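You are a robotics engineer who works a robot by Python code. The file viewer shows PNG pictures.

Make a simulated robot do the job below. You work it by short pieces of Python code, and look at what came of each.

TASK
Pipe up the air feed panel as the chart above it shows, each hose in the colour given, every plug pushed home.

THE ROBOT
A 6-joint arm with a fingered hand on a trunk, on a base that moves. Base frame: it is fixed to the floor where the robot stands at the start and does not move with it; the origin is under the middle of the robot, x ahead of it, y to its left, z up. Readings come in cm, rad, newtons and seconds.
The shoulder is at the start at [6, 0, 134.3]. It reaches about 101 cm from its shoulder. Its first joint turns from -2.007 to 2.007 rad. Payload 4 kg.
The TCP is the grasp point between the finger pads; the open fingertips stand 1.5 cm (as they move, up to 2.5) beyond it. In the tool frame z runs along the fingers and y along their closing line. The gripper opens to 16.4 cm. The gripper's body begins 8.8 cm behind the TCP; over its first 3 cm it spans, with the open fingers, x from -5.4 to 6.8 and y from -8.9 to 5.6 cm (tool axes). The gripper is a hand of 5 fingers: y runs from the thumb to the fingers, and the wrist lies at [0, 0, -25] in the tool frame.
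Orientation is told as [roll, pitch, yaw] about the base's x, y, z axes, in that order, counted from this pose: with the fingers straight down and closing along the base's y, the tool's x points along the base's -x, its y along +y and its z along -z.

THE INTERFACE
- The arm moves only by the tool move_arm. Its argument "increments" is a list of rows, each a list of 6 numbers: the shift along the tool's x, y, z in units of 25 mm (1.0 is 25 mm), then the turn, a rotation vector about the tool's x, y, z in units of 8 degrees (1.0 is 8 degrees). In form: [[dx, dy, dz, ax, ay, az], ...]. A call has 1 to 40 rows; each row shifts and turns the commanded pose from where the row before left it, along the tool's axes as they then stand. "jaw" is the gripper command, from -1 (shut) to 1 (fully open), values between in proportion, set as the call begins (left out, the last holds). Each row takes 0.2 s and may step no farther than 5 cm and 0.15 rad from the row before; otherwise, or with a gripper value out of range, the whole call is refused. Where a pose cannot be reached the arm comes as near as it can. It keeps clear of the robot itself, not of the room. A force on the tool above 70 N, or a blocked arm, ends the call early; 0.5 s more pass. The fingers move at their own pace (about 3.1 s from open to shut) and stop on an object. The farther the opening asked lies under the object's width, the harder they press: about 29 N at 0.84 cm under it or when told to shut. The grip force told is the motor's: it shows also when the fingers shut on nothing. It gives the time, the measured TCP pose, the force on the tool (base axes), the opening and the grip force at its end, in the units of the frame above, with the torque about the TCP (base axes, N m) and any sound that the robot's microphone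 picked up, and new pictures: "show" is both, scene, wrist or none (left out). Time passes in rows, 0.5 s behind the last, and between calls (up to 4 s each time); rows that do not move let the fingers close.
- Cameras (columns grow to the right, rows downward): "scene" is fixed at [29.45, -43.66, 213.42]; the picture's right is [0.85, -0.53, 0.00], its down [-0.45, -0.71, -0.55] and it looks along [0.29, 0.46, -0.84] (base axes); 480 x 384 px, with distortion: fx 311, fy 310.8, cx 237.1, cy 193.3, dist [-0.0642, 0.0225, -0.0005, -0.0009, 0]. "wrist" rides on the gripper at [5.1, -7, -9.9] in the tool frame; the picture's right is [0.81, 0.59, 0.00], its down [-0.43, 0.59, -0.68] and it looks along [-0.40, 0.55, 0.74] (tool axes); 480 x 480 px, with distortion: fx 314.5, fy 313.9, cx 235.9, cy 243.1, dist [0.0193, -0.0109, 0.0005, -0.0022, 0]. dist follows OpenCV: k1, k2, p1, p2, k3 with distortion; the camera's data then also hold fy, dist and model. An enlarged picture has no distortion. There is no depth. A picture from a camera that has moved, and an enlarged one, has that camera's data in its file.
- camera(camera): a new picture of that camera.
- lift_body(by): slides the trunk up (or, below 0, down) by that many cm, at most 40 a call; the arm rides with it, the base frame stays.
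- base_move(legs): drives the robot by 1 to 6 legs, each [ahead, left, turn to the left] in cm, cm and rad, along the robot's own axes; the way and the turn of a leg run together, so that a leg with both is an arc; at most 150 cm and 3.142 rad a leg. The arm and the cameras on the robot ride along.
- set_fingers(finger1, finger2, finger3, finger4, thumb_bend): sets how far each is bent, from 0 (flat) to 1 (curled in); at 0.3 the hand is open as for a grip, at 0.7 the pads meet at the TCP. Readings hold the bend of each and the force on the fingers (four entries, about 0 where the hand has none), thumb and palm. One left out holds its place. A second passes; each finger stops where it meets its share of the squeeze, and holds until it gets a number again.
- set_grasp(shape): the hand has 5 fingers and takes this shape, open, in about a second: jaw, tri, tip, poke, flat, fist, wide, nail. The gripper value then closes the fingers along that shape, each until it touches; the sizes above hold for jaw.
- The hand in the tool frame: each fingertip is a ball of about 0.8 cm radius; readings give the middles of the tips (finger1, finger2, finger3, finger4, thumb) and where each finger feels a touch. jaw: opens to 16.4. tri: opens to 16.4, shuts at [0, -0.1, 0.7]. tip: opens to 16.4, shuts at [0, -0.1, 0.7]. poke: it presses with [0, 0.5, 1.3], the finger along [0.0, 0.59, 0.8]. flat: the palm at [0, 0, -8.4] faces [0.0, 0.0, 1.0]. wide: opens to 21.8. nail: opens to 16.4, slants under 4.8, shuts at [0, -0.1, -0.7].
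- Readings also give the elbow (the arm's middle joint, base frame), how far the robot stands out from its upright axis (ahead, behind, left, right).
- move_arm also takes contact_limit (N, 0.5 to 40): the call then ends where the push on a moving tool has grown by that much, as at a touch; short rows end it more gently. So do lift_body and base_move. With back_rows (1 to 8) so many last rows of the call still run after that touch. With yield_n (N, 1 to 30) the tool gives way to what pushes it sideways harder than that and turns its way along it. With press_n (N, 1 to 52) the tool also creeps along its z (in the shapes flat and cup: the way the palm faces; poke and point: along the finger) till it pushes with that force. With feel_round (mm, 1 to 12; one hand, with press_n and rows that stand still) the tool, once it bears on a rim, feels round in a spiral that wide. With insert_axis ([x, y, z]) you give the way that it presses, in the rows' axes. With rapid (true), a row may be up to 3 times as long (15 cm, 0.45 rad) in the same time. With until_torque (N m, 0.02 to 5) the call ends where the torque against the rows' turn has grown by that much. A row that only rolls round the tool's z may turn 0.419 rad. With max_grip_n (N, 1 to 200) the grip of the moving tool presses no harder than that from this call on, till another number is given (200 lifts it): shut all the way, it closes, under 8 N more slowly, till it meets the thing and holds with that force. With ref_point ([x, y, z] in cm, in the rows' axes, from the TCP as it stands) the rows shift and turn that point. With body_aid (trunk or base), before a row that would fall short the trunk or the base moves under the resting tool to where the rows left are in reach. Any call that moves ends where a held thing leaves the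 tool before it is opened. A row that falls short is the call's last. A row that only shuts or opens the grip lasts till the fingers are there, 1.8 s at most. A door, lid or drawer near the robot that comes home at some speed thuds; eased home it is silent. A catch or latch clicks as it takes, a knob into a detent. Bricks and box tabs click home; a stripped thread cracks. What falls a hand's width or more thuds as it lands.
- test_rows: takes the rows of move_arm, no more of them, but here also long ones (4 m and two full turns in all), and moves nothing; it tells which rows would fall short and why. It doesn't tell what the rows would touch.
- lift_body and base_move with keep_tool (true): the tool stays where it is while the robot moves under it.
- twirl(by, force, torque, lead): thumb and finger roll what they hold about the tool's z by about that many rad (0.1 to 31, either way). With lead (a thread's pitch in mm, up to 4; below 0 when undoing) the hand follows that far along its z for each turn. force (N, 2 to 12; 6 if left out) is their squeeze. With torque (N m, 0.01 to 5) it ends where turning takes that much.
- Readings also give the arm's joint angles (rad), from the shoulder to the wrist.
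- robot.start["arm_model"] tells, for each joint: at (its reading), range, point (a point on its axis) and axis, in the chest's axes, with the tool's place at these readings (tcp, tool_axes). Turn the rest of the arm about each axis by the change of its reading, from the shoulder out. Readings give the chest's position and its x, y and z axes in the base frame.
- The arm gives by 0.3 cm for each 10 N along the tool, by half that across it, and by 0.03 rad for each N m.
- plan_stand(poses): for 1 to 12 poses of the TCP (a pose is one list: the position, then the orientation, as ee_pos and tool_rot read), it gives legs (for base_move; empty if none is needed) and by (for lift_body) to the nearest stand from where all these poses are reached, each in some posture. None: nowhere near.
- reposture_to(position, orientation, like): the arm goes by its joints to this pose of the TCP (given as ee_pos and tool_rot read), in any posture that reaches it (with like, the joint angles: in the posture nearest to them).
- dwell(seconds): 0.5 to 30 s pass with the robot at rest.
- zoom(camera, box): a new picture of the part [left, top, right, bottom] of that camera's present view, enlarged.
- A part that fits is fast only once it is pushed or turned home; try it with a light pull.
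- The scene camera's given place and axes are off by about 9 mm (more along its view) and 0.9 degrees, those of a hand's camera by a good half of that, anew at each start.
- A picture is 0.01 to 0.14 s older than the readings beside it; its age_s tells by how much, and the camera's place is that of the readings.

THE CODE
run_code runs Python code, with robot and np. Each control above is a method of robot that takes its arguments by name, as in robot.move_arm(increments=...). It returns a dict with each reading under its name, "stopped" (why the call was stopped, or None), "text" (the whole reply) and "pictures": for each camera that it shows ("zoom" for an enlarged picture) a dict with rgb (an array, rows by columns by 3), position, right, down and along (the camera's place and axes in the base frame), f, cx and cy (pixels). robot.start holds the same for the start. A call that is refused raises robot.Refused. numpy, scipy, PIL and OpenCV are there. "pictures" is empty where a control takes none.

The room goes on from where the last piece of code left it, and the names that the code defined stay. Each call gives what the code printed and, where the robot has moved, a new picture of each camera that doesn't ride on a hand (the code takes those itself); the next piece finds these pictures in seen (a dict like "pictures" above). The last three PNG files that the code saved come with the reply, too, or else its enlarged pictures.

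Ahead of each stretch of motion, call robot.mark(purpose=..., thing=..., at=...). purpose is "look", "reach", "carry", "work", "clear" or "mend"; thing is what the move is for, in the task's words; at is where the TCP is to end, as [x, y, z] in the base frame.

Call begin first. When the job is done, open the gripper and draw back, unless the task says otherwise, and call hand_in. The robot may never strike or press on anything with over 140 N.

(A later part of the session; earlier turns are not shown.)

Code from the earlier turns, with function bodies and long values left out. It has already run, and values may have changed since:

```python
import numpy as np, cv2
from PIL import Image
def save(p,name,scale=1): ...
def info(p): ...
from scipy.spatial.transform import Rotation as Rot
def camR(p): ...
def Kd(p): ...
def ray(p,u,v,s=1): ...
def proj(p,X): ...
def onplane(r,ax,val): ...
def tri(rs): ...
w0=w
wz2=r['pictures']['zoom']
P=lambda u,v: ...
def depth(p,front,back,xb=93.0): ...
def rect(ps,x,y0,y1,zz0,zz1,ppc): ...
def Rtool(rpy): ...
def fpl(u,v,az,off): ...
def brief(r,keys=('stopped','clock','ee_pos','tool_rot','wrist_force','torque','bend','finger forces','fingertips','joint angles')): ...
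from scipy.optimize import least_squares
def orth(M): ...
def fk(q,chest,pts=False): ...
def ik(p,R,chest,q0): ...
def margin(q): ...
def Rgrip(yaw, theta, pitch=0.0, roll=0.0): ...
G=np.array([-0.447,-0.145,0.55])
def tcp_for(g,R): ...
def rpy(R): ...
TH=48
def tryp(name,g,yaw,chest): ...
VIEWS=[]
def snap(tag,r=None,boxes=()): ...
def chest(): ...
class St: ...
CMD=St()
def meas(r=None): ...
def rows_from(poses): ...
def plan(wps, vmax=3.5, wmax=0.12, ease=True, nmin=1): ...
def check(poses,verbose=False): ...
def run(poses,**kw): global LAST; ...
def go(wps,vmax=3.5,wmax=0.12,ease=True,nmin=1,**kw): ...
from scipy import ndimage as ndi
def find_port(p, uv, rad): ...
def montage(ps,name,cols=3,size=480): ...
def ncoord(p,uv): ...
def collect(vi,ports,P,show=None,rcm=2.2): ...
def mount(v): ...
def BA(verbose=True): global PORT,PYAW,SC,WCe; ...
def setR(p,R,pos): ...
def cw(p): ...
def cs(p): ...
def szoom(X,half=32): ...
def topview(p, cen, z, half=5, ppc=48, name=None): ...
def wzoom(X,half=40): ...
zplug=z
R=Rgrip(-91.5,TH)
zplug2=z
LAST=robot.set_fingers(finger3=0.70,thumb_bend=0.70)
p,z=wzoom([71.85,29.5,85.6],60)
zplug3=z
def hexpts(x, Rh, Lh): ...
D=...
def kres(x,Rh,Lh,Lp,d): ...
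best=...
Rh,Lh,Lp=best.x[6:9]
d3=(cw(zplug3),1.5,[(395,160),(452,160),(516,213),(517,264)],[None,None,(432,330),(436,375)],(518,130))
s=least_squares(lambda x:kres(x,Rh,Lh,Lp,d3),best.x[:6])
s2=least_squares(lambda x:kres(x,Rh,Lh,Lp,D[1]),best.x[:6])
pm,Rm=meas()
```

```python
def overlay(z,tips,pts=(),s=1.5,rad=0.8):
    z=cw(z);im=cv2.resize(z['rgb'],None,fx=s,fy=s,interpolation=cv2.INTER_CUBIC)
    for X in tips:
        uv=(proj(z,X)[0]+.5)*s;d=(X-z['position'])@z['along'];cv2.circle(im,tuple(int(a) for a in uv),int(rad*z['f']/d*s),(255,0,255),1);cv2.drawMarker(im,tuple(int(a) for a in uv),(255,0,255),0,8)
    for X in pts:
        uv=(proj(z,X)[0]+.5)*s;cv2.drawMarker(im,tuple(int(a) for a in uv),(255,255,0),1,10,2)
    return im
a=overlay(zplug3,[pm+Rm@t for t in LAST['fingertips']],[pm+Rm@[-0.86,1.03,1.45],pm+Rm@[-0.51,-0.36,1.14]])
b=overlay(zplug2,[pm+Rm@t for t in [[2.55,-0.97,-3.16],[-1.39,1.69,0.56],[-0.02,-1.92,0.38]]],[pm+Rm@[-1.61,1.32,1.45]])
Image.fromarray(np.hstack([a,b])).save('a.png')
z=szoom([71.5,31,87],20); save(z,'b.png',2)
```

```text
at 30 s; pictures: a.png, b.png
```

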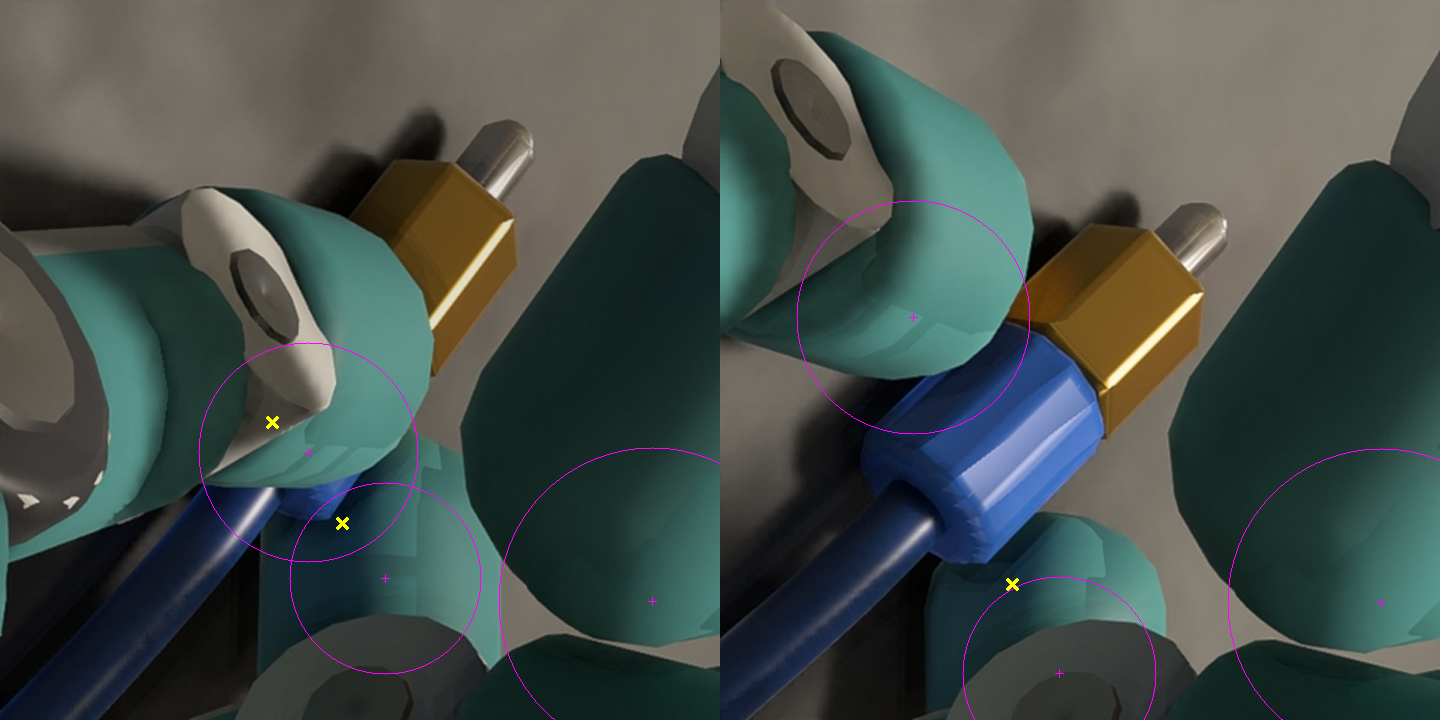

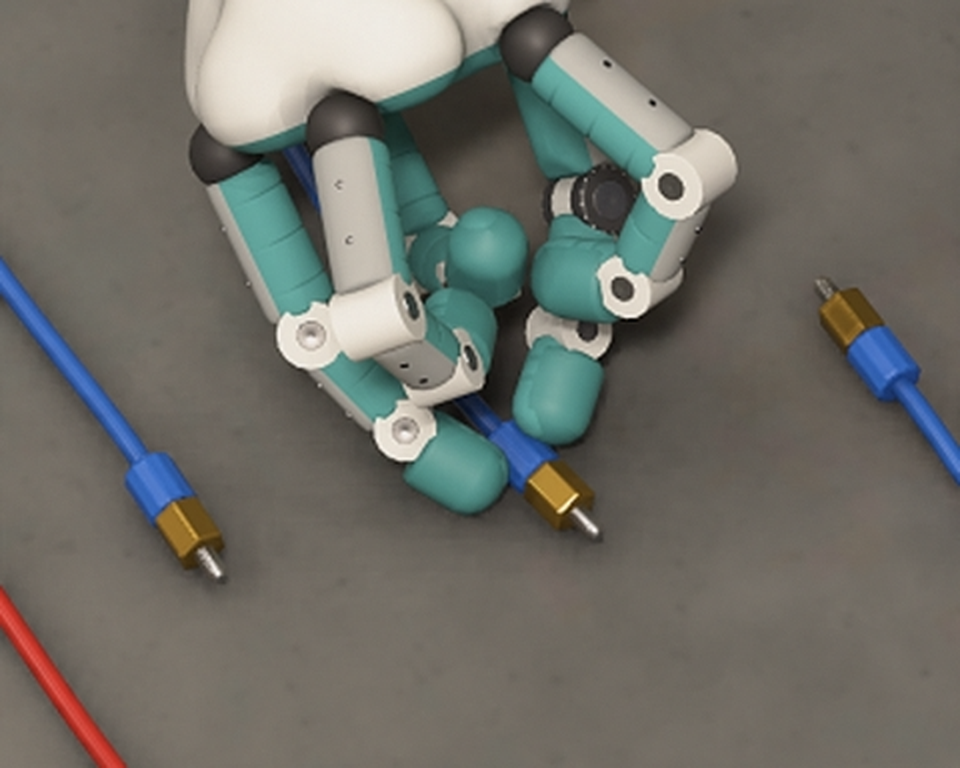

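```python
ms=[mount(v) for v in VIEWS[:3]]
MP=np.array([5.1,-7.0,-9.9]); MR=orth(np.array([[0.809,0.5878,0],[-0.4305,0.5926,-0.6808],[-0.4002,0.5508,0.7325]]).T)
print(np.mean([m[1] for m in ms],0),MR)
def ct(p,e=None):
    e=WCe if e is None else e
    return setR(p,MR@Rot.from_rotvec(e[3:]).as_matrix(),MP+MR@e[:3])
zA=robot.zoom(camera='wrist',box=[230,170,350,290])['pictures']['zoom']; zB=robot.zoom(camera='wrist',box=[230,235,350,355])['pictures']['zoom']
def ov_t(z,tips,s=1.5,rad=0.95,e=None):
    z=ct(z,e);im=cv2.resize(z['rgb'],None,fx=s,fy=s,interpolation=cv2.INTER_CUBIC)
    for X in tips:
        X=np.array(X,float);d=X-z['position'];D_=np.linalg.norm(d);d/=D_;e1=np.cross(d,[0,0,1.]);e1/=np.linalg.norm(e1);e2=np.cross(d,e1);t=np.linspace(0,2*np.pi,60)
        pts=X-d*rad**2/D_+rad*np.sqrt(1-(rad/D_)**2)*(np.outer(np.cos(t),e1)+np.outer(np.sin(t),e2))
        cv2.polylines(im,[((proj(z,pts)+.5)*s).astype(np.int32)],True,(255,0,255),1)
    return im
Image.fromarray(np.hstack([ov_t(zplug2,[[2.55,-0.97,-3.16],[-1.39,1.69,0.56],[-0.02,-1.92,0.38]]),ov_t(zB,LAST['fingertips'])])).save('a.png')
Image.fromarray(np.hstack([ov_t(w0,robot.start['fingertips']),ov_t(VIEWS[1]['full'],[[2.55,-0.97,-3.16],[1.58,2.12,-3.25],[0.07,0.64,-1.71],[-0.28,-0.54,-1.69],[0.05,-1.93,0.44]])])).save('b.png')
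```

```text
[[ 0.809 -0.431 -0.399]
 [ 0.588  0.596  0.547]
 [ 0.002 -0.678  0.735]] [[ 0.809 -0.431 -0.4  ]
 [ 0.588  0.593  0.551]
 [ 0.    -0.681  0.732]]
at 30 s; pictures: a.png, b.png
```

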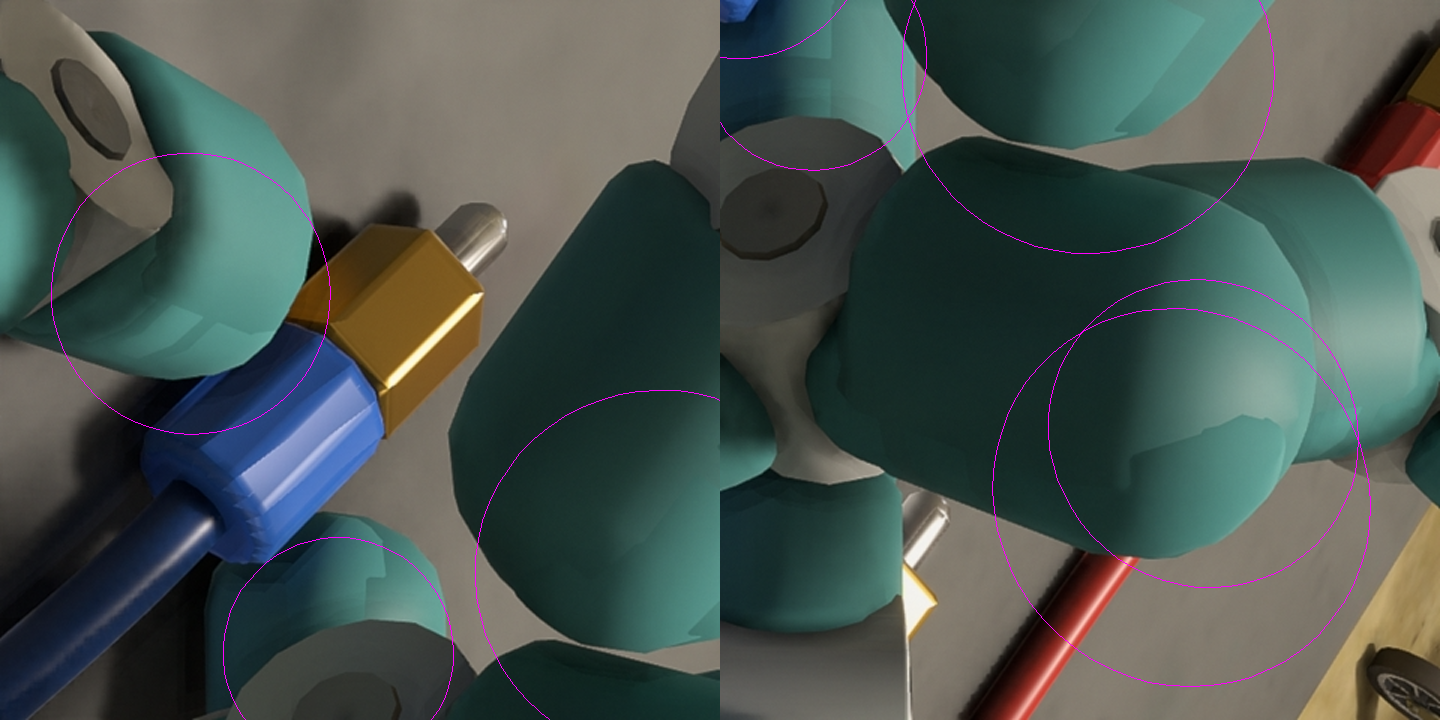

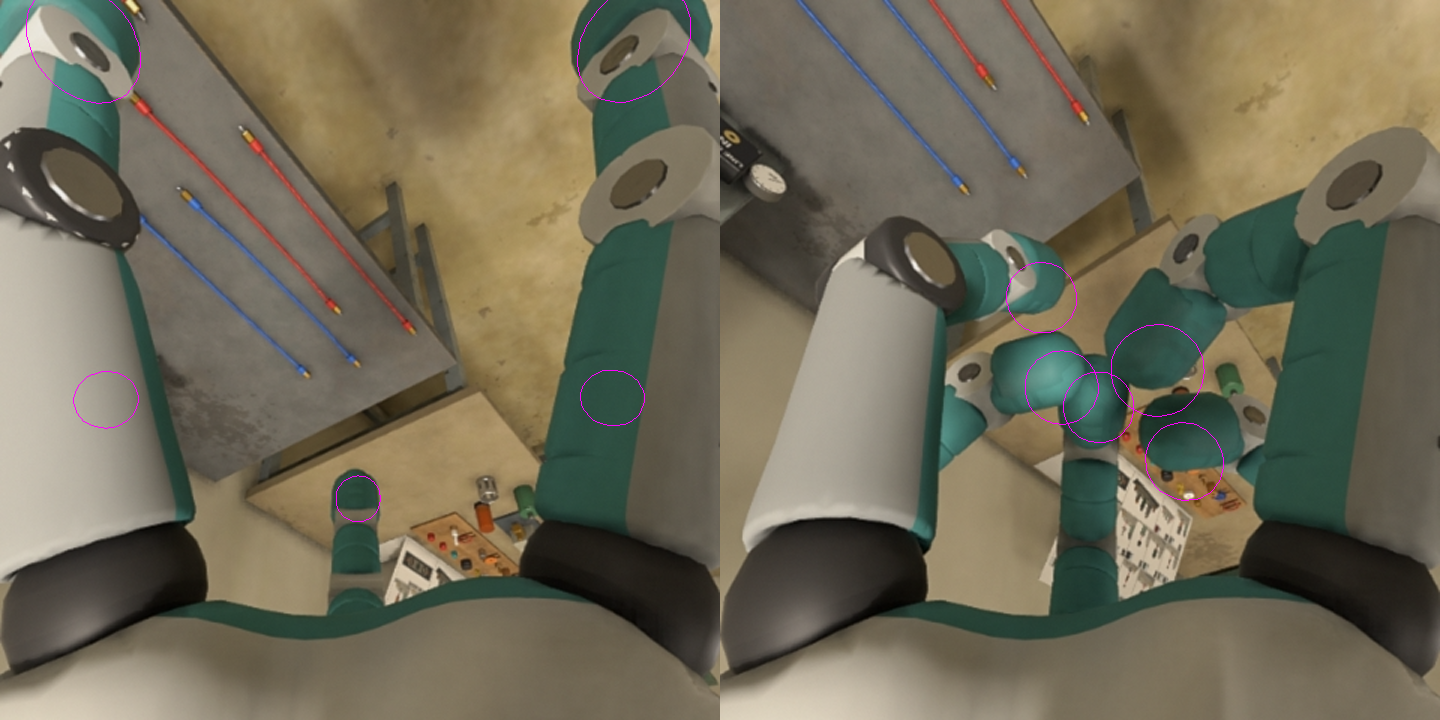

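```python
WCe=WCe+np.array([0.10,0.27,0,0,0,0])
robot.mark(purpose='mend',thing='blue hose plug (grip anew)',at=[72,30.9,86.6])
LAST=robot.set_fingers(finger3=0.625,thumb_bend=0.625); brief(LAST,('bend','finger forces','fingertips','wrist_force'))
def tipsP(th=None):
    # pinch tips in the plug frame (ahead,left,up) about G
    Rg=Rgrip(0,th or TH);t=np.array(LAST['fingertips']);return (t[4]-G)@Rg.T,(t[2]-G)@Rg.T
print(tipsP())
p,z=wzoom([71.85,29.5,85.6],60); zplug4=z
Image.fromarray(np.hstack([ov_t(z,LAST['fingertips']),topview(cw(z),[71.85,29.5],85.7,4,90)])).save('a.png'); pm,Rm=meas(); print(pm+Rm@G,CMD.p+CMD.R@G)
```

```text
bend [0.75, 0.75, 0.65, 1.0, 0.61]
finger forces [0.0, 0.1, 4.8, 0.1, 0.0, 0.0]
fingertips [[2.55, -0.97, -3.16], [1.6, 2.2, -3.21], [-0.89, 1.39, 0.9], [2.0, 0.58, -4.69], [-0.02, -2.26, 0.35]]
wrist_force [-1.2, -1.4, 4.3]
  > mean force: [-0.1, -0.27, 4.29]
  > touch: [-, -, [-1.2, 1.03, 1.76], -, -]
(array([-0.314,  2.143, -0.05 ]), array([ 0.296, -1.597, -0.195]))
[71.853 30.825 86.163] [71.966 30.886 86.133]
at 31 s; pictures: scene, a.png
```

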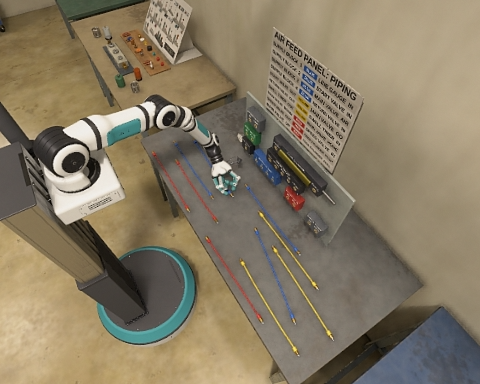

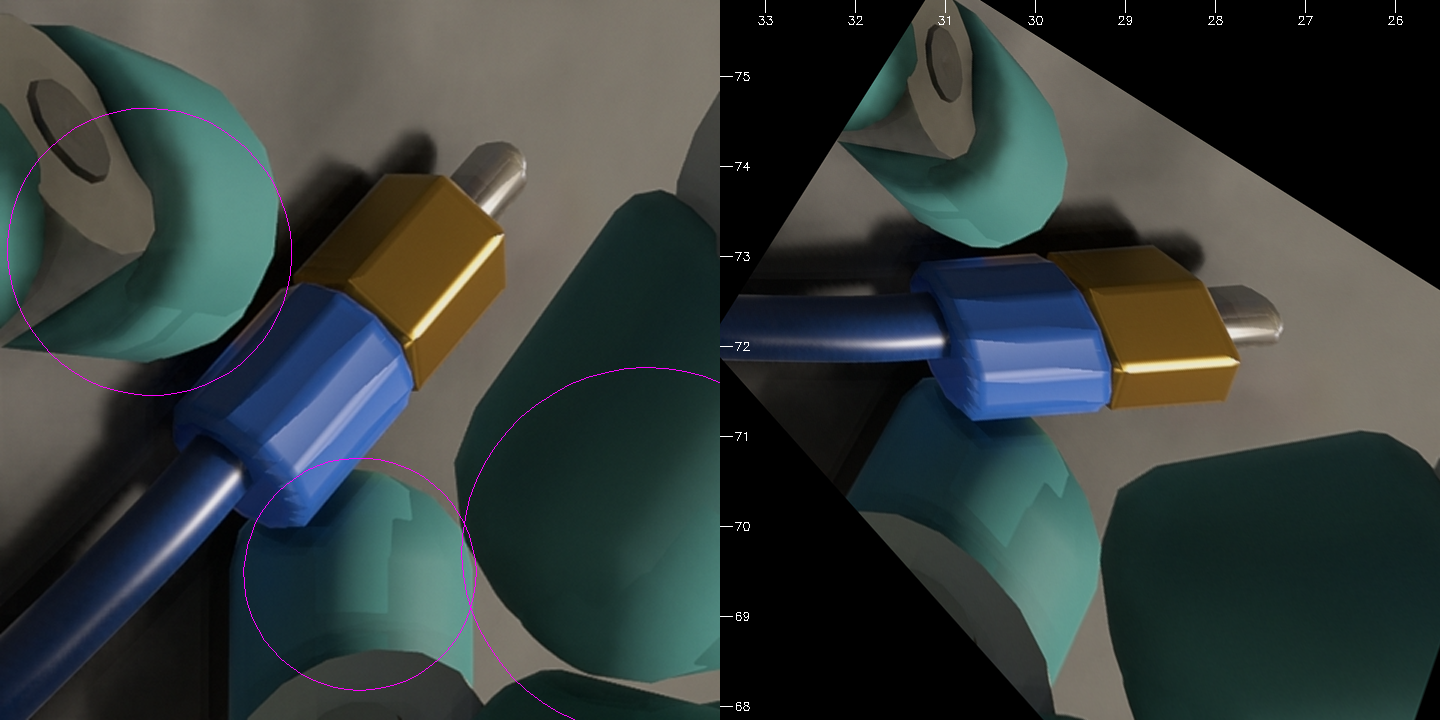

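```python
R=Rgrip(-86.5,TH,roll=-3)
go([([72.1,30.65,86.75],R)],vmax=0.5,ease=False); brief(LAST,('bend','finger forces','fingertips')); print(tipsP())
p,z=wzoom([71.85,29.5,85.6],60); pm,Rm=meas(); print([pm+Rm@LAST['fingertips'][i] for i in (4,2)])
Image.fromarray(topview(cw(z),[71.85,29.5],85.7,4,90)).save('a.png')
```

```text
rows 2 margin 20 deg, max dq 0.03, min|q5| 60, end q [-18.  96.  57. 125. -60.  38.]
t 32.2 g [72.1   30.484 86.604] dp [-0.002 -0.166 -0.146] dr [ 0.05 -0.2  -0.12] F [-0.3, -0.7, 0.7]
  > joints allow a turn about the tool's z of: [2.269, -3.665]
bend [0.75, 0.75, 0.62, 1.0, 0.62]
finger forces [0.0, 0.1, 0.1, 0.1, 0.1, 0.0]
fingertips [[2.55, -0.97, -3.16], [1.6, 2.2, -3.21], [-1.27, 1.98, 0.85], [2.0, 0.58, -4.69], [0.01, -2.27, 0.54]]
  > joints allow a turn about the tool's z of: [2.269, -3.665]
(array([-0.156,  2.162, -0.158]), array([ 0.139, -2.275, -0.294]))
[array([74.239, 30.767, 86.34 ]), array([69.825, 30.211, 86.421])]
at 32 s; pictures: scene, a.png
```

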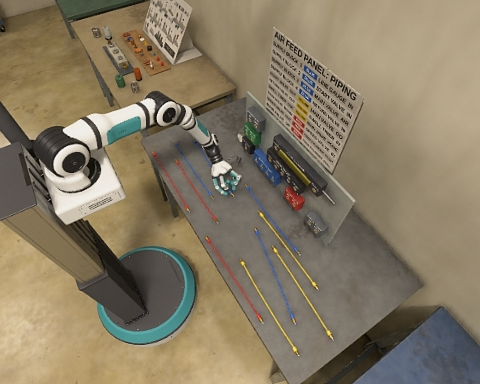

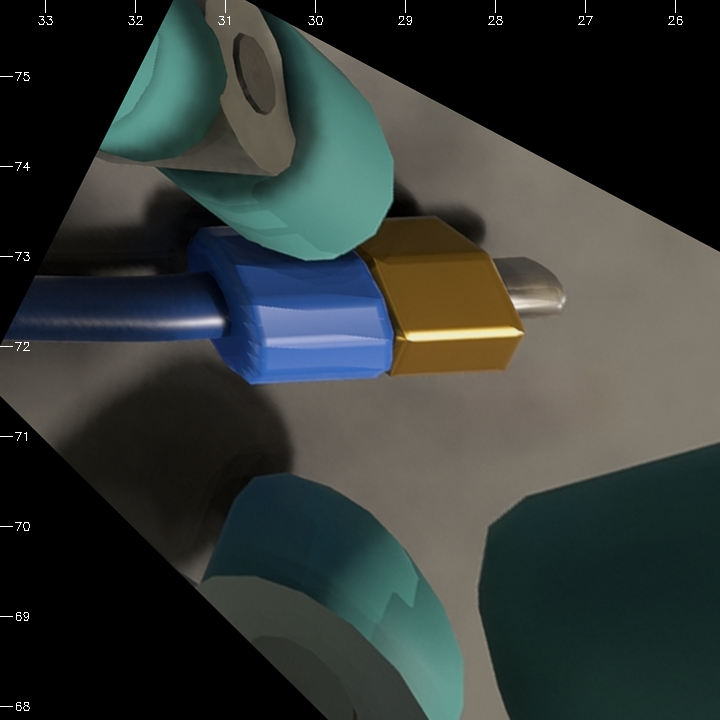

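```python
zplug5=z
def cc(p,P=None,R=None):
    # wrist picture with the camera placed by the commanded pose
    P=CMD.p if P is None else P;R=CMD.R if R is None else R;t=ct(p);return setR(p,R@camR(t),P+R@t['position'])
def classes(rgb):
    hsv=cv2.cvtColor(cv2.GaussianBlur(rgb,(0,0),0.8).astype(np.float32)/255,cv2.COLOR_RGB2HSV);h,s,v=hsv[...,0],hsv[...,1],hsv[...,2]
    return {'brass':(h>22)&(h<62)&(s>0.55)&(v>0.1),'blue':(h>205)&(h<240)&(s>0.4)&(v>0.1),'red':((h<16)|(h>345))&(s>0.5)&(v>0.12),'yellow':(h>22)&(h<62)&(s>0.55)&(v>0.1),'teal':(h>140)&(h<200)&(s>0.25),'hot':(v>0.85)&(h>30)&(h<75)&(s>0.12)}
PL={'Rh':0.70,'Lh':1.35,'Rs':0.68,'Lb':2.95,'Lp':1.15,'Rp':0.24}
def plugR(x): return Rot.from_euler('xyz',[x[5],-x[4],x[3]]).as_matrix()
def plugparts(x,PL_=None):
    d=PL_ or PL;Rm=plugR(x);a6=np.radians(np.arange(6)*60);a12=np.radians(np.arange(24)*15)
    ring=lambda a,r,ang:np.stack([np.full(len(ang),a),r*np.cos(ang),r*np.sin(ang)],1)
    hx=np.vstack([ring(0,d['Rh']-.04,a6),ring(-.05,d['Rh'],a6),ring(-d['Lh'],d['Rh'],a6)])
    sl=np.vstack([ring(-d['Lh'],d['Rs'],a12),ring(-d['Lb']+.1,d['Rs'],a12),ring(-d['Lb'],d['Rs']-.1,a12)])
    pin=np.vstack([ring(0,d['Rp'],a12)]+[ring(d['Lp']-d['Rp']+d['Rp']*np.sin(t),d['Rp']*np.cos(t),a12) for t in np.radians([0,25,50,75,90])])
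    return [x[:3]+P@Rm.T for P in (hx,sl,pin)]
def hull(uv): return uv[cv2.convexHull(uv.astype(np.float32),returnPoints=False)[:,0]]
def sdist(Hh,pts):
    e=np.roll(Hh,-1,0)-Hh;L=np.linalg.norm(e,axis=1);k=L>1e-6;Hk,e,L=Hh[k],e[k],L[k];n=np.stack([e[:,1],-e[:,0]],1)/L[:,None]
    if ((Hh.mean(0)-Hk)*n).sum()>0: n=-n
    return (pts@n.T-(Hk*n).sum(1)).max(1)
def drawplug(im,p,x,s=1,col=(0,255,0)):
    for P in plugparts(x): cv2.polylines(im,[np.round((hull(proj(p,P))+.5)*s*16-8).astype(np.int32)],True,col,1,cv2.LINE_AA,4)
    return im
def outline(p,col,x0):
    c=classes(p['rgb']);m=c['brass']|c[col];m=ndi.binary_fill_holes(ndi.binary_closing(m|(c['hot']&ndi.binary_dilation(m,iterations=6)),iterations=2))
    ppc=p['f']/((x0[:3]-p['position'])@p['along']);k=max(3,int(0.75*ppc))|1
    body=cv2.morphologyEx(m.astype(np.uint8),cv2.MORPH_OPEN,cv2.getStructuringElement(cv2.MORPH_ELLIPSE,(k,k)))>0
    lab,n=ndi.label(body)
    if n==0: return None,None
    mid=proj(p,x0[:3]-plugR(x0)[:,0]*1.4)[0];cs_=np.array(ndi.center_of_mass(body,lab,range(1,n+1)))[:,::-1];i=np.argmin(np.linalg.norm(cs_-mid,axis=1))
    near=ndi.binary_dilation(lab==i+1,iterations=max(2,int(0.15*ppc)))
    edge=m&~ndi.binary_erosion(m,border_value=1)&near&~ndi.binary_dilation(c['teal'],iterations=3)
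    return np.argwhere(edge)[:,::-1].astype(float),cs_[i]
def fit_table(p,col,x0,zax,sz=0.02,spitch=0.01):
    x0=np.array(x0,float);pts,cen=outline(p,col,x0);pts=pts[::max(1,len(pts)//250)];best=None
    ppc=p['f']/((x0[:3]-p['position'])@p['along'])
    def f(x):
        hx,sl,_=plugparts(x);d=np.minimum(sdist(hull(proj(p,hx)),pts),sdist(hull(proj(p,sl)),pts))+0.5
        return np.r_[d/ppc/0.02,(x[2]-zax)/sz*3,(x[4]-x0[4])/spitch*3]
    c=onplane(ray(p,*cen),2,zax)
    for r0 in (0,.35,.7):
      for sh in (1.5,0.9):
        xi=np.r_[c+plugR(x0)[:,0]*sh,x0[3:5],r0]
        s=least_squares(f,xi,loss='soft_l1',max_nfev=30);s=least_squares(f,s.x,loss='cauchy',max_nfev=30)
        if best is None or s.cost<best.cost: best=s
    return best.x,np.median(np.abs(best.fun[:-2]))*0.02,pts
def show_fit(p,x,pts=None,s=1.25):
    im=cv2.resize(p['rgb'],None,fx=s,fy=s,interpolation=cv2.INTER_CUBIC)
    if pts is not None:
        for u,v in pts: cv2.circle(im,(int((u+.5)*s),int((v+.5)*s)),1,(255,0,255),-1)
    return drawplug(im,p,x,s)
ims=[]
for pz in (cc(zplug5),cw(zplug)):
    x,e,pts=fit_table(pz,'blue',[72.3,28.2,85.7,-1.55,0,0],85.72); print(x[:3],np.degrees(x[3:]),e); ims.append(show_fit(pz,x,pts))
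Image.fromarray(np.hstack(ims)).save('a.png')
```

```text
[72.078 28.023 85.379] [-87.302   0.036  33.527] 0.008619944253535825
[71.049 27.891 84.768] [-95.369  -6.354  16.972] 0.00902230271135044
at 32 s; pictures: a.png
```

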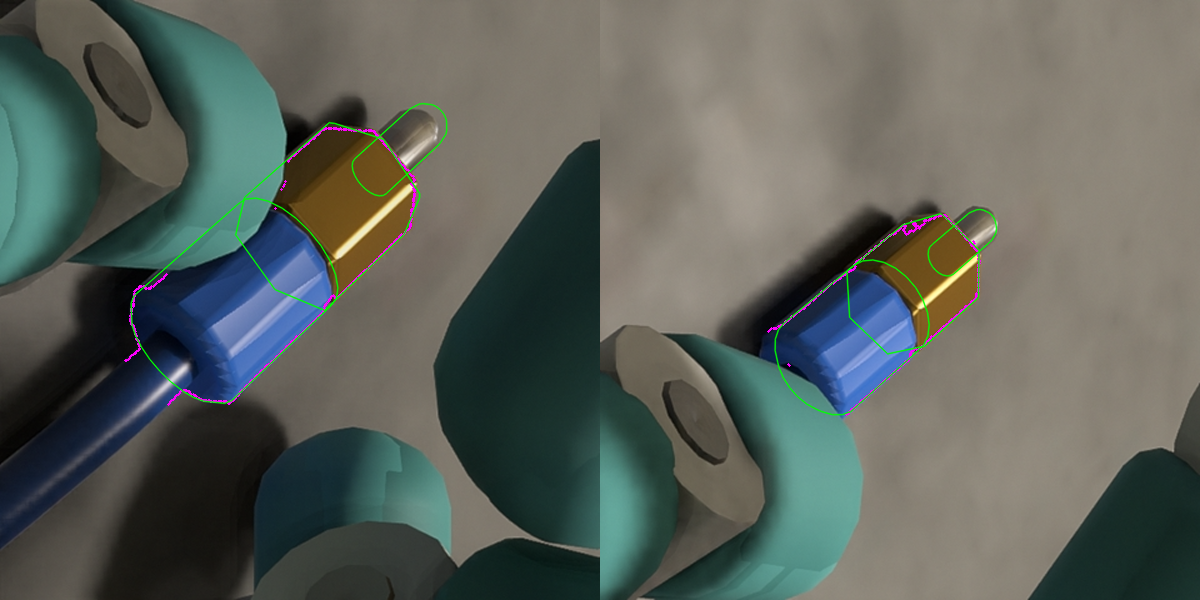

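```python
def edge_res(p,x,pts,PL_=None):
    hx,sl,_=plugparts(x,PL_);ppc=p['f']/((x[:3]-p['position'])@p['along'])
    return (np.minimum(sdist(hull(proj(p,hx)),pts),sdist(hull(proj(p,sl)),pts))+0.5)/ppc
def fit_table(p,col,x0,zax):
    x0=np.array(x0,float);pts,cen=outline(p,col,x0);pts=pts[::max(1,len(pts)//250)];best=None
    full=lambda y:np.array([y[0],y[1],zax,y[2],x0[4],y[3]])
    f=lambda y:edge_res(p,full(y),pts)/0.02
    c=onplane(ray(p,*cen),2,zax)
    for r0 in (0,.35,.7):
      for sh in (1.5,0.9):
        yi=np.r_[(c+plugR(x0)[:,0]*sh)[:2],x0[3],r0]
        s=least_squares(f,yi,loss='soft_l1',max_nfev=30);s=least_squares(f,s.x,loss='cauchy',max_nfev=30)
        if best is None or s.cost<best.cost: best=s
    return full(best.x),np.median(np.abs(best.fun))*0.02,pts
sets=[(cw(wz2),'red',[50,31,85.7,-1.57,0,0]),(cw(zplug),'blue',[72,28.5,85.7,-1.57,0,0]),(cw(zplug2),'blue',[72,28.5,85.7,-1.57,0,0]),(cw(zplug4),'blue',[72,28.2,85.7,-1.5,0,0]),(cw(zplug5),'blue',[72,28.2,85.7,-1.5,0,0])]
ims=[]
for pz,col,x0 in sets:
    x,e,pts=fit_table(pz,col,x0,85.7)
    def f(y):
        d=dict(PL);d['Rh'],d['Rs'],d['Lb']=y[4:7];return edge_res(pz,np.array([y[0],y[1],85.7,y[2],0,y[3]]),pts,d)/0.02
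    s=least_squares(f,np.r_[x[[0,1,3,5]],.7,.68,2.95],loss='cauchy');print(s.x[:2],np.degrees(s.x[2:4]),s.x[4:],np.median(np.abs(s.fun))*.02)
    sv=dict(PL);PL['Rh'],PL['Rs'],PL['Lb']=s.x[4:7];y=s.x;ims.append(show_fit(pz,np.array([y[0],y[1],85.7,y[2],0,y[3]]),pts,1));PL.update(sv)
montage([ims[0],ims[2],ims[3]],'a.png')
```

```text
[50.075 31.314] [-89.751   2.427] [0.689 0.689 2.919] 0.007250059043115384
[71.64  28.637] [-91.486  21.293] [0.646 0.653 2.768] 0.006376342667068371
[71.721 28.669] [-91.968  80.721] [0.651 0.67  2.856] 0.004687327607990963
[72.298 28.262] [-84.798  20.487] [0.644 0.646 3.076] 0.006257259951772068
[72.618 28.241] [-86.849  20.687] [0.645 0.652 2.871] 0.003932176701850279
at 32 s; pictures: a.png
```

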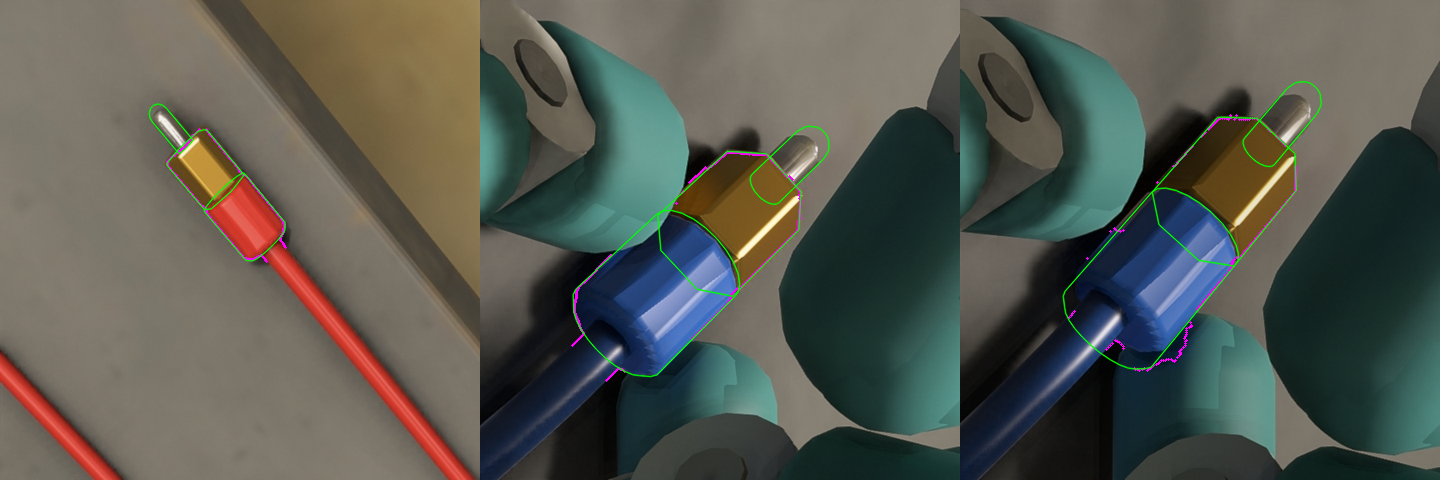

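```python
PL.update(Rh=0.65,Rs=0.65,Lb=2.85,Lh=1.28,Lp=1.0,Rp=0.215)
import re
def run(poses,**kw):
    global LAST
    for i in range(0,len(poses),40):
        ch=poses[i:i+40];start=(CMD.p.copy(),CMD.R.copy())
        LAST=robot.move_arm(increments=rows_from(ch),**kw)
        if LAST['stopped'] or 'short' in LAST['text']:
            m=re.search(r'row (\d+)',str(LAST['stopped']));pm,Rm=meas()
            if m and "on the row's line" in LAST['stopped']:
                j=min(int(m.group(1)),len(ch))-1;a=ch[j-1] if j else start;b=ch[j];d=b[0]-a[0]
                s=np.clip((pm-a[0])@d/max(d@d,1e-9),-3,1);CMD.p=a[0]+s*d;CMD.R=b[1].copy()
            else: CMD.p,CMD.R=pm,Rm
            print('STOP',LAST['stopped']); break
        CMD.p,CMD.R=ch[-1][0].copy(),ch[-1][1].copy()
    pm,Rm=meas(); print('t',LAST['clock'],'g',pm+Rm@G,'dp',pm-CMD.p,'dr',np.degrees(Rot.from_matrix(Rm@CMD.R.T).as_rotvec()).round(2),'F',LAST['wrist_force'])
    for l in LAST['text'].split('\n'):
        if not any(l.startswith(k) for k in ('clock','ee_pos','tool_rot','wrist_force','torque','grip_width','gripper_force','shape','bend','finger forces','fingertips','joint angles','elbow','trunk','robot x','stands out','chest','joints allow','stopped in')): print('  >',l)
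    return LAST
x,e,pts=fit_table(cc(zplug5),'blue',[72.3,28.2,85.7,-1.55,0,0],85.7); print(x[:3],np.degrees(x[3:]),e)
a=plugR(x)[:,0]; g=x[:3]-1.95*a; R=Rgrip(np.degrees(x[3]),TH,roll=-2); print(g)
go([([g[0],g[1],86.5],R)],vmax=0.5,ease=False)
go([([g[0],g[1],85.4],R)],vmax=0.15,ease=False,contact_limit=5)
brief(LAST,('bend','finger forces','fingertips')); print(tipsP())
p,z=wzoom(g+a,60); x2,e,pts=fit_table(cc(z),'blue',x,85.7); print(x2[:3],np.degrees(x2[3:]),e)
Image.fromarray(show_fit(cc(z),x2,pts,1.5)).save('a.png')
```

```text
[72.359 28.294 85.7  ] [-86.391   0.     20.531] 0.00909283463241033
[72.236 30.241 85.7  ]
rows 1 margin 22 deg, max dq 0.02, min|q5| 59, end q [-17.  96.  58. 124. -59.  40.]
t 32.9 g [72.282 30.194 86.393] dp [ 0.044 -0.046 -0.107] dr [ 0.01 -0.11 -0.17] F [-0.6, -0.1, 0.1]
rows 8 margin 21 deg, max dq 0.01, min|q5| 59, end q [-17.  98.  55. 124. -60.  39.]
STOP stopped in row 7: the force on the tool changed by as much as was asked; the commanded pose now lies on the row's line, as far along as the tool got
t 34.8 g [72.388 30.123 86.194] dp [ 0.154 -0.116  0.106] dr [-0.13  0.24 -0.07] F [-1.5, 0.3, 9.6]
  > touch: [-, -, [-1.65, 1.53, 1.61], -, -]
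bend [0.75, 0.75, 0.62, 1.0, 0.63]
finger forces [0.0, 0.1, 9.6, 0.0, 0.0, 0.0]
fingertips [[2.55, -0.97, -3.16], [1.6, 2.2, -3.21], [-1.41, 1.86, 0.7], [2.0, 0.58, -4.69], [0.0, -1.89, 0.25]]
  > touch: [-, -, [-1.65, 1.53, 1.61], -, -]
  > joints allow a turn about the tool's z of: [2.269, -3.665]
  > stopped in row 7: the force on the tool changed by as much as was asked; the commanded pose now lies on the row's line, as far along as the tool got
(array([-0.299,  1.798,  0.116]), array([-0.087, -2.204, -0.321]))
[72.396 28.28  85.7  ] [-86.512   0.     21.643] 0.0074354819512529955
at 35 s; pictures: scene, a.png
```

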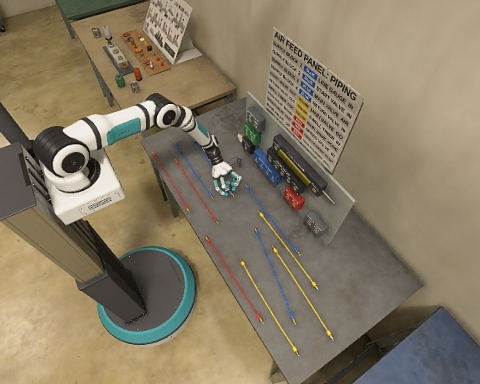

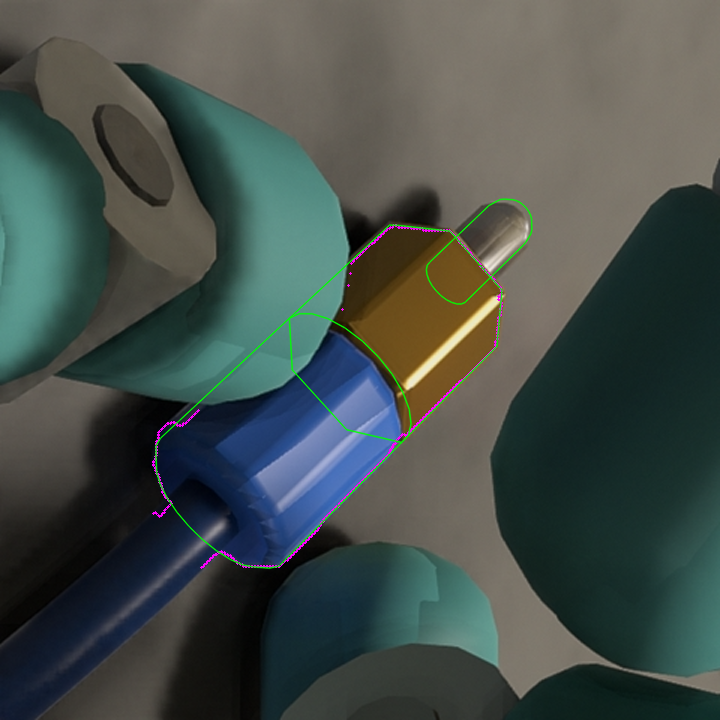

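```python
zplug6=z
zs=szoom([72.2,30,86.5],20)
xs,e,pts=fit_table(zs,'blue',x,85.7); print(xs[:3],np.degrees(xs[3:]),e)
im=show_fit(zs,xs,None,2.5); pm,Rm=meas(); pm=(pm+CMD.p)/2
for t in LAST['fingertips']+[[-1.65,1.53,1.61]]:
    X=pm+Rm@t; uv=(proj(zs,X)[0]+.5)*2.5; cv2.drawMarker(im,(int(uv[0]),int(uv[1])),(255,0,255),0,10); print(X)
    if t[2]<1.5: cv2.circle(im,(int(uv[0]),int(uv[1])),int(0.8*zs['f']/((X-zs['position'])@zs['along'])*2.5),(255,0,255),1)
Image.fromarray(im[250:850,350:1050]).resize((1050,900),Image.LANCZOS).save('a.png')
```

```text
[72.503 27.853 85.7  ] [-85.798   0.      7.705] 0.02754817669013652
[74.126 31.325 90.479]
[70.831 31.107 90.699]
[70.094 30.13  85.907]
[72.453 32.392 91.532]
[74.089 30.591 86.185]
[70.328 29.687 85.045]
at 35 s; pictures: a.png
```

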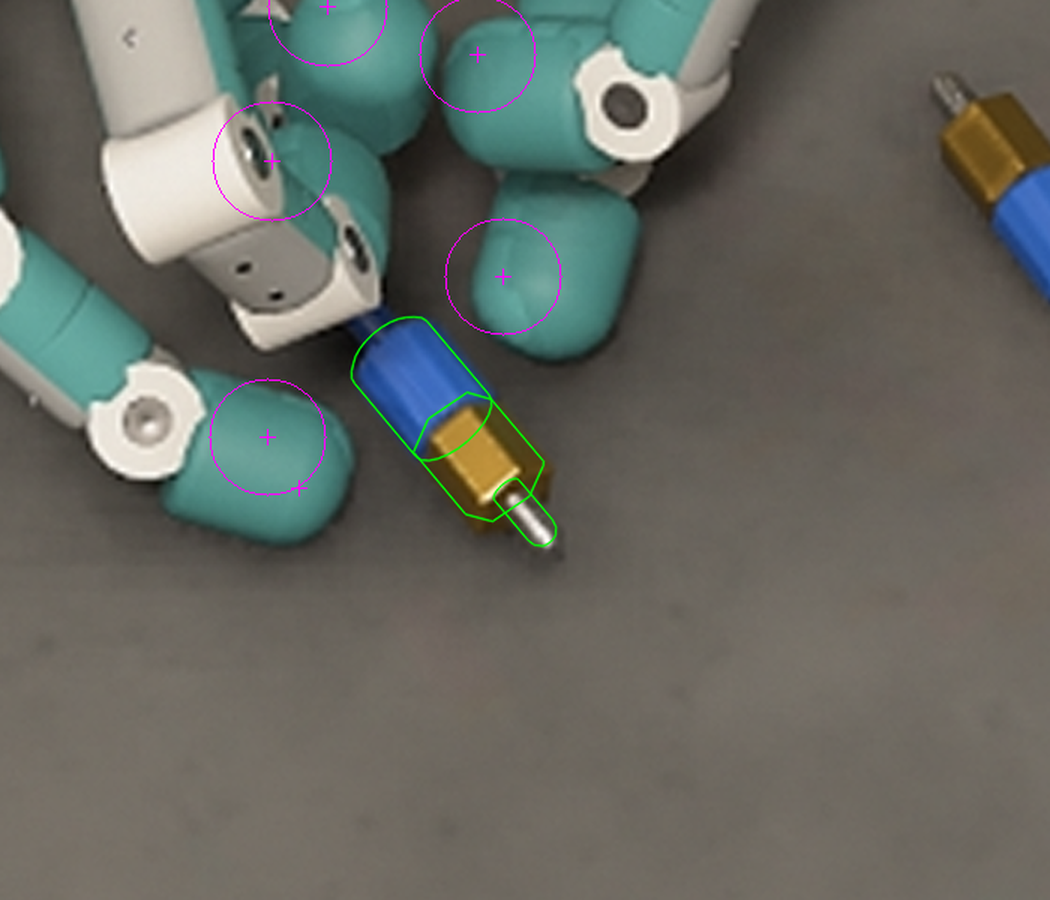

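```python
LAST=robot.set_fingers(finger3=0.685,thumb_bend=0.675); brief(LAST,('bend','finger forces','fingertips','gripper_force','wrist_force')); print(tipsP())
p,z=wzoom(g+a,60); zs=szoom([72.2,30,86.5],20)
im=cv2.resize(zs['rgb'],None,fx=2.5,fy=2.5,interpolation=cv2.INTER_CUBIC)[250:850,350:950]
Image.fromarray(np.hstack([show_fit(cc(z),x2,None,1.25),im])).save('a.png')
```

```text
bend [0.75, 0.75, 0.66, 1.0, 0.66]
finger forces [0.0, 0.1, 9.8, 0.0, 4.7, 0.0]
fingertips [[2.55, -0.97, -3.16], [1.6, 2.2, -3.21], [-0.78, 1.05, 0.85], [2.0, 0.58, -4.69], [-0.03, -1.17, 0.25]]
gripper_force 7.2
wrist_force [-0.9, 1.5, 5.1]
  > mean force: [-1.12, 0.63, 5.69]
  > touch: [-, -, [-0.92, 0.67, 1.3], -, [-0.16, -0.6, 0.38]]
(array([-0.17 ,  1.104,  0.26 ]), array([ 0.258, -1.239, -0.162]))
at 36 s; pictures: scene, a.png
```

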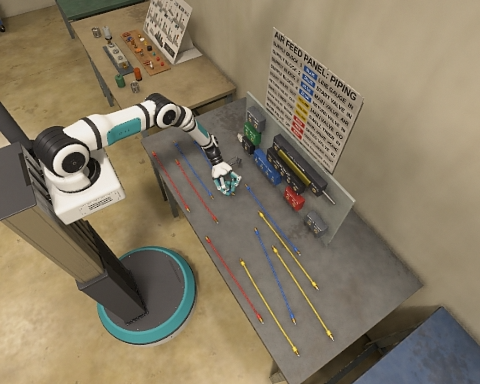

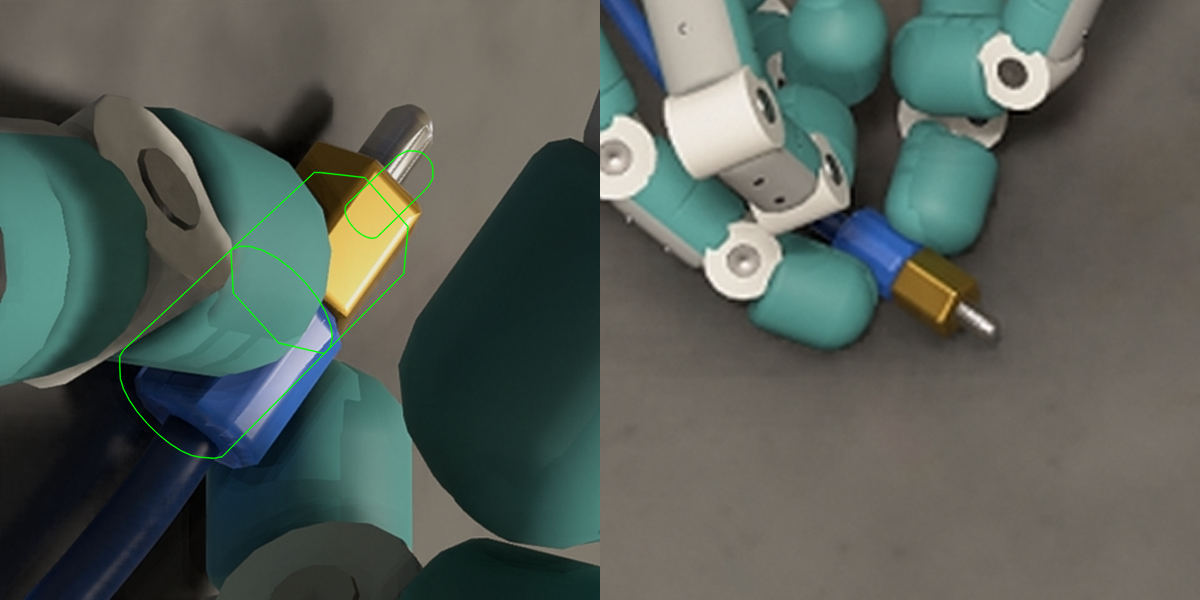

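```python
robot.mark(purpose='carry',thing='blue hose plug to SUPPLY BLOCK 1',at=[88.5,35.2,93.6])
g0=CMD.p+CMD.R@G
go([(g0+[0,0,0.8],CMD.R)],vmax=0.4,ease=False); brief(LAST,('finger forces',)); print(tipsP())
LAST=robot.set_fingers(finger3=0.70,thumb_bend=0.70); brief(LAST,('bend','finger forces','gripper_force')); print(tipsP())
def both(name='a.png',x=None):
    gg=CMD.p+CMD.R@G; p,z=wzoom(gg+CMD.R@Rgrip(0,TH).T@[1.2,0,0],60); zs=szoom(gg,20)
    im=cv2.resize(zs['rgb'],None,fx=2.5,fy=2.5,interpolation=cv2.INTER_CUBIC)[180:780,300:900]
    Image.fromarray(np.hstack([cv2.resize(z['rgb'],None,fx=1.25,fy=1.25,interpolation=cv2.INTER_CUBIC),im])).save(name); return z,zs
z,zs=both()
```

```text
rows 2 margin 22 deg, max dq 0.02, min|q5| 59, end q [-17.  95.  58. 123. -59.  39.]
t 36.9 g [72.272 30.154 86.603] dp [ 0.034 -0.086 -0.284] dr [-0.04 -0.13 -0.05] F [-0.3, -0.6, 0.2]
  > touch: [-, -, [-0.98, 0.76, 0.87], -, [-0.47, -0.39, 0.68]]
finger forces [0.0, 0.0, 2.4, 0.1, 2.4, 0.1]
  > touch: [-, -, [-0.98, 0.76, 0.87], -, [-0.47, -0.39, 0.68]]
  > joints allow a turn about the tool's z of: [2.269, -3.665]
(array([-0.324,  0.6  ,  0.492]), array([ 0.098, -1.413, -0.564]))
bend [0.75, 0.75, 0.73, 1.0, 0.34]
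finger forces [0.0, 0.0, 0.1, 0.1, 5.9, 0.1]
gripper_force 3.0
  > mean force: [-0.75, -0.06, 2.18]
  > touch: [-, -, -, -, [-0.45, -3.43, 2.07]]
(array([ 0.01 ,  3.11 , -0.736]), array([ 0.309, -0.22 ,  0.747]))
at 38 s; pictures: scene, a.png
```

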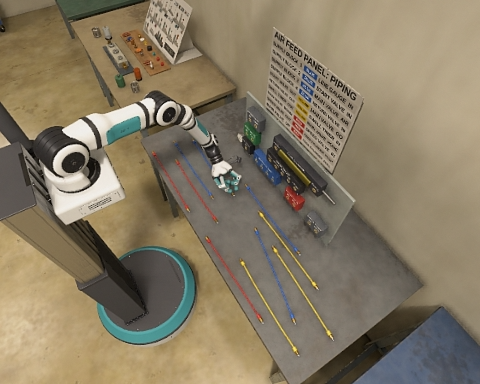

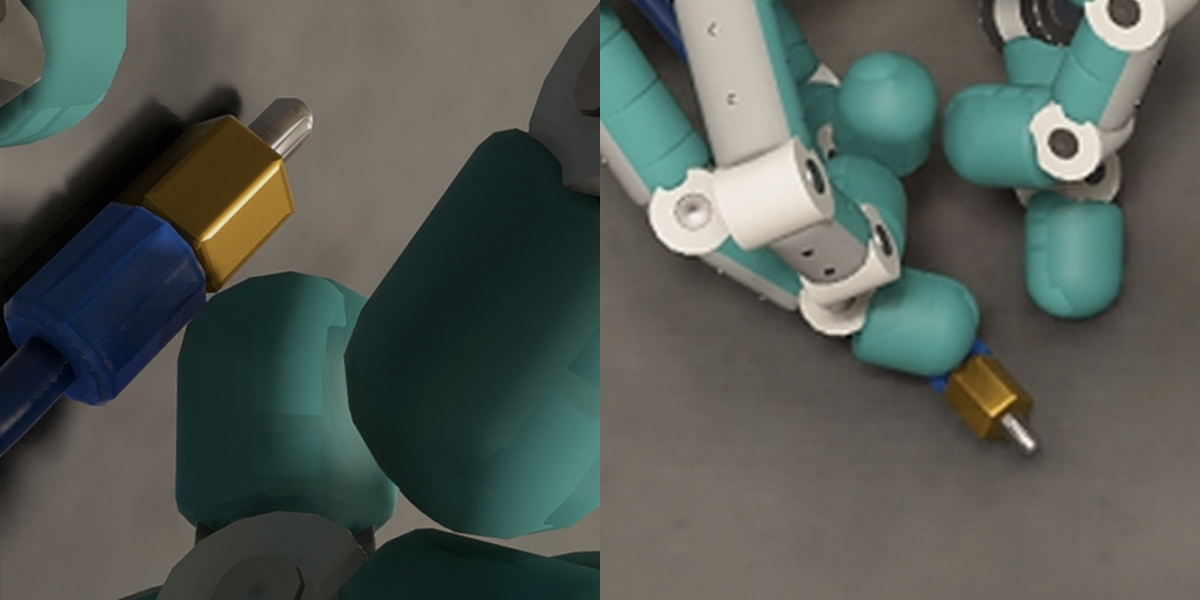

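```python
robot.mark(purpose='mend',thing='blue hose plug (slipped from the pinch)',at=[72.2,30.3,89])
g0=CMD.p+CMD.R@G
def tp(r=None):
    r=r or LAST;t=np.array(r['fingertips']);az=np.radians([-18,54,126,198,-90]);out=[]
    for i,n in enumerate(('f1','f2','f3','f4','th')):
        e=np.array([np.cos(az[i]),np.sin(az[i])]);out.append('%s r%.2f s%.2f z%.2f b%.2f F%.1f'%(n,t[i,:2]@e,t[i,:2]@[-e[1],e[0]],t[i,2],r['bend'][i],r['finger forces'][i]))
    print(' | '.join(out))
tp()
go([(g0+[0,0,2.0],CMD.R)],vmax=0.7,ease=False); tp()
LAST=robot.dwell(seconds=0.5); tp()
```

```text
f1 r2.72 s-0.13 z-3.16 b0.75 F0.0 | f2 r2.72 s-0.00 z-3.21 b0.75 F0.0 | f3 r0.12 s-0.35 z0.28 b0.73 F0.1 | f4 r-2.08 s0.07 z-4.69 b1.00 F0.1 | th r3.27 s-0.00 z1.05 b0.34 F5.9
rows 3 margin 22 deg, max dq 0.02, min|q5| 59, end q [-17.  91.  63. 123. -59.  40.]
t 39.0 g [72.352 30.265 88.603] dp [ 0.114  0.024 -0.284] dr [ 0.08 -0.11 -0.07] F [-0.5, -0.3, -0.1]
f1 r2.72 s-0.13 z-3.16 b0.75 F0.0 | f2 r2.72 s-0.00 z-3.21 b0.75 F0.0 | f3 r0.12 s-0.35 z0.28 b0.73 F0.1 | f4 r-2.08 s0.07 z-4.69 b1.00 F0.0 | th r4.27 s0.02 z1.36 b0.33 F0.0
f1 r2.72 s-0.13 z-3.16 b0.75 F0.0 | f2 r2.72 s-0.00 z-3.21 b0.75 F0.0 | f3 r0.12 s-0.35 z0.28 b0.73 F0.0 | f4 r-2.08 s0.07 z-4.69 b1.00 F0.0 | th r4.27 s0.02 z1.36 b0.33 F0.0
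at 40 s; pictures: scene
```

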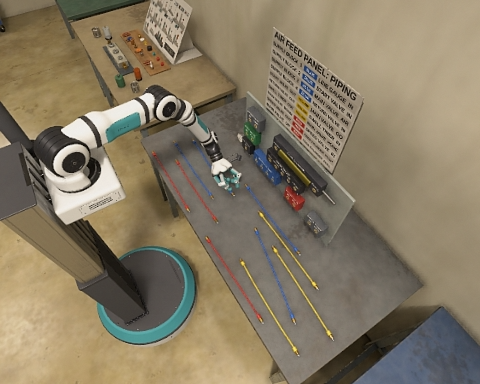

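```python
LAST=robot.set_fingers(finger3=0.63,thumb_bend=0.63); tp()
LAST=robot.dwell(seconds=0.5); tp()
LAST=robot.dwell(seconds=0.5); tp()
z,zs=both()
```

```text
f1 r2.72 s-0.13 z-3.16 b0.75 F0.0 | f2 r2.72 s-0.00 z-3.21 b0.75 F0.0 | f3 r1.90 s0.01 z0.56 b0.65 F0.0 | f4 r-2.08 s0.07 z-4.69 b1.00 F0.1 | th r2.11 s-0.04 z0.45 b0.64 F0.1
f1 r2.72 s-0.13 z-3.16 b0.75 F0.1 | f2 r2.72 s-0.00 z-3.21 b0.75 F0.0 | f3 r2.22 s0.06 z0.60 b0.63 F0.0 | f4 r-2.08 s0.07 z-4.69 b1.00 F0.0 | th r2.01 s0.02 z0.55 b0.64 F0.0
f1 r2.72 s-0.13 z-3.16 b0.75 F0.0 | f2 r2.72 s-0.00 z-3.21 b0.75 F0.1 | f3 r2.22 s0.06 z0.60 b0.63 F0.0 | f4 r-2.08 s0.07 z-4.69 b1.00 F0.1 | th r2.01 s0.02 z0.55 b0.64 F0.0
at 42 s; pictures: scene, a.png
```

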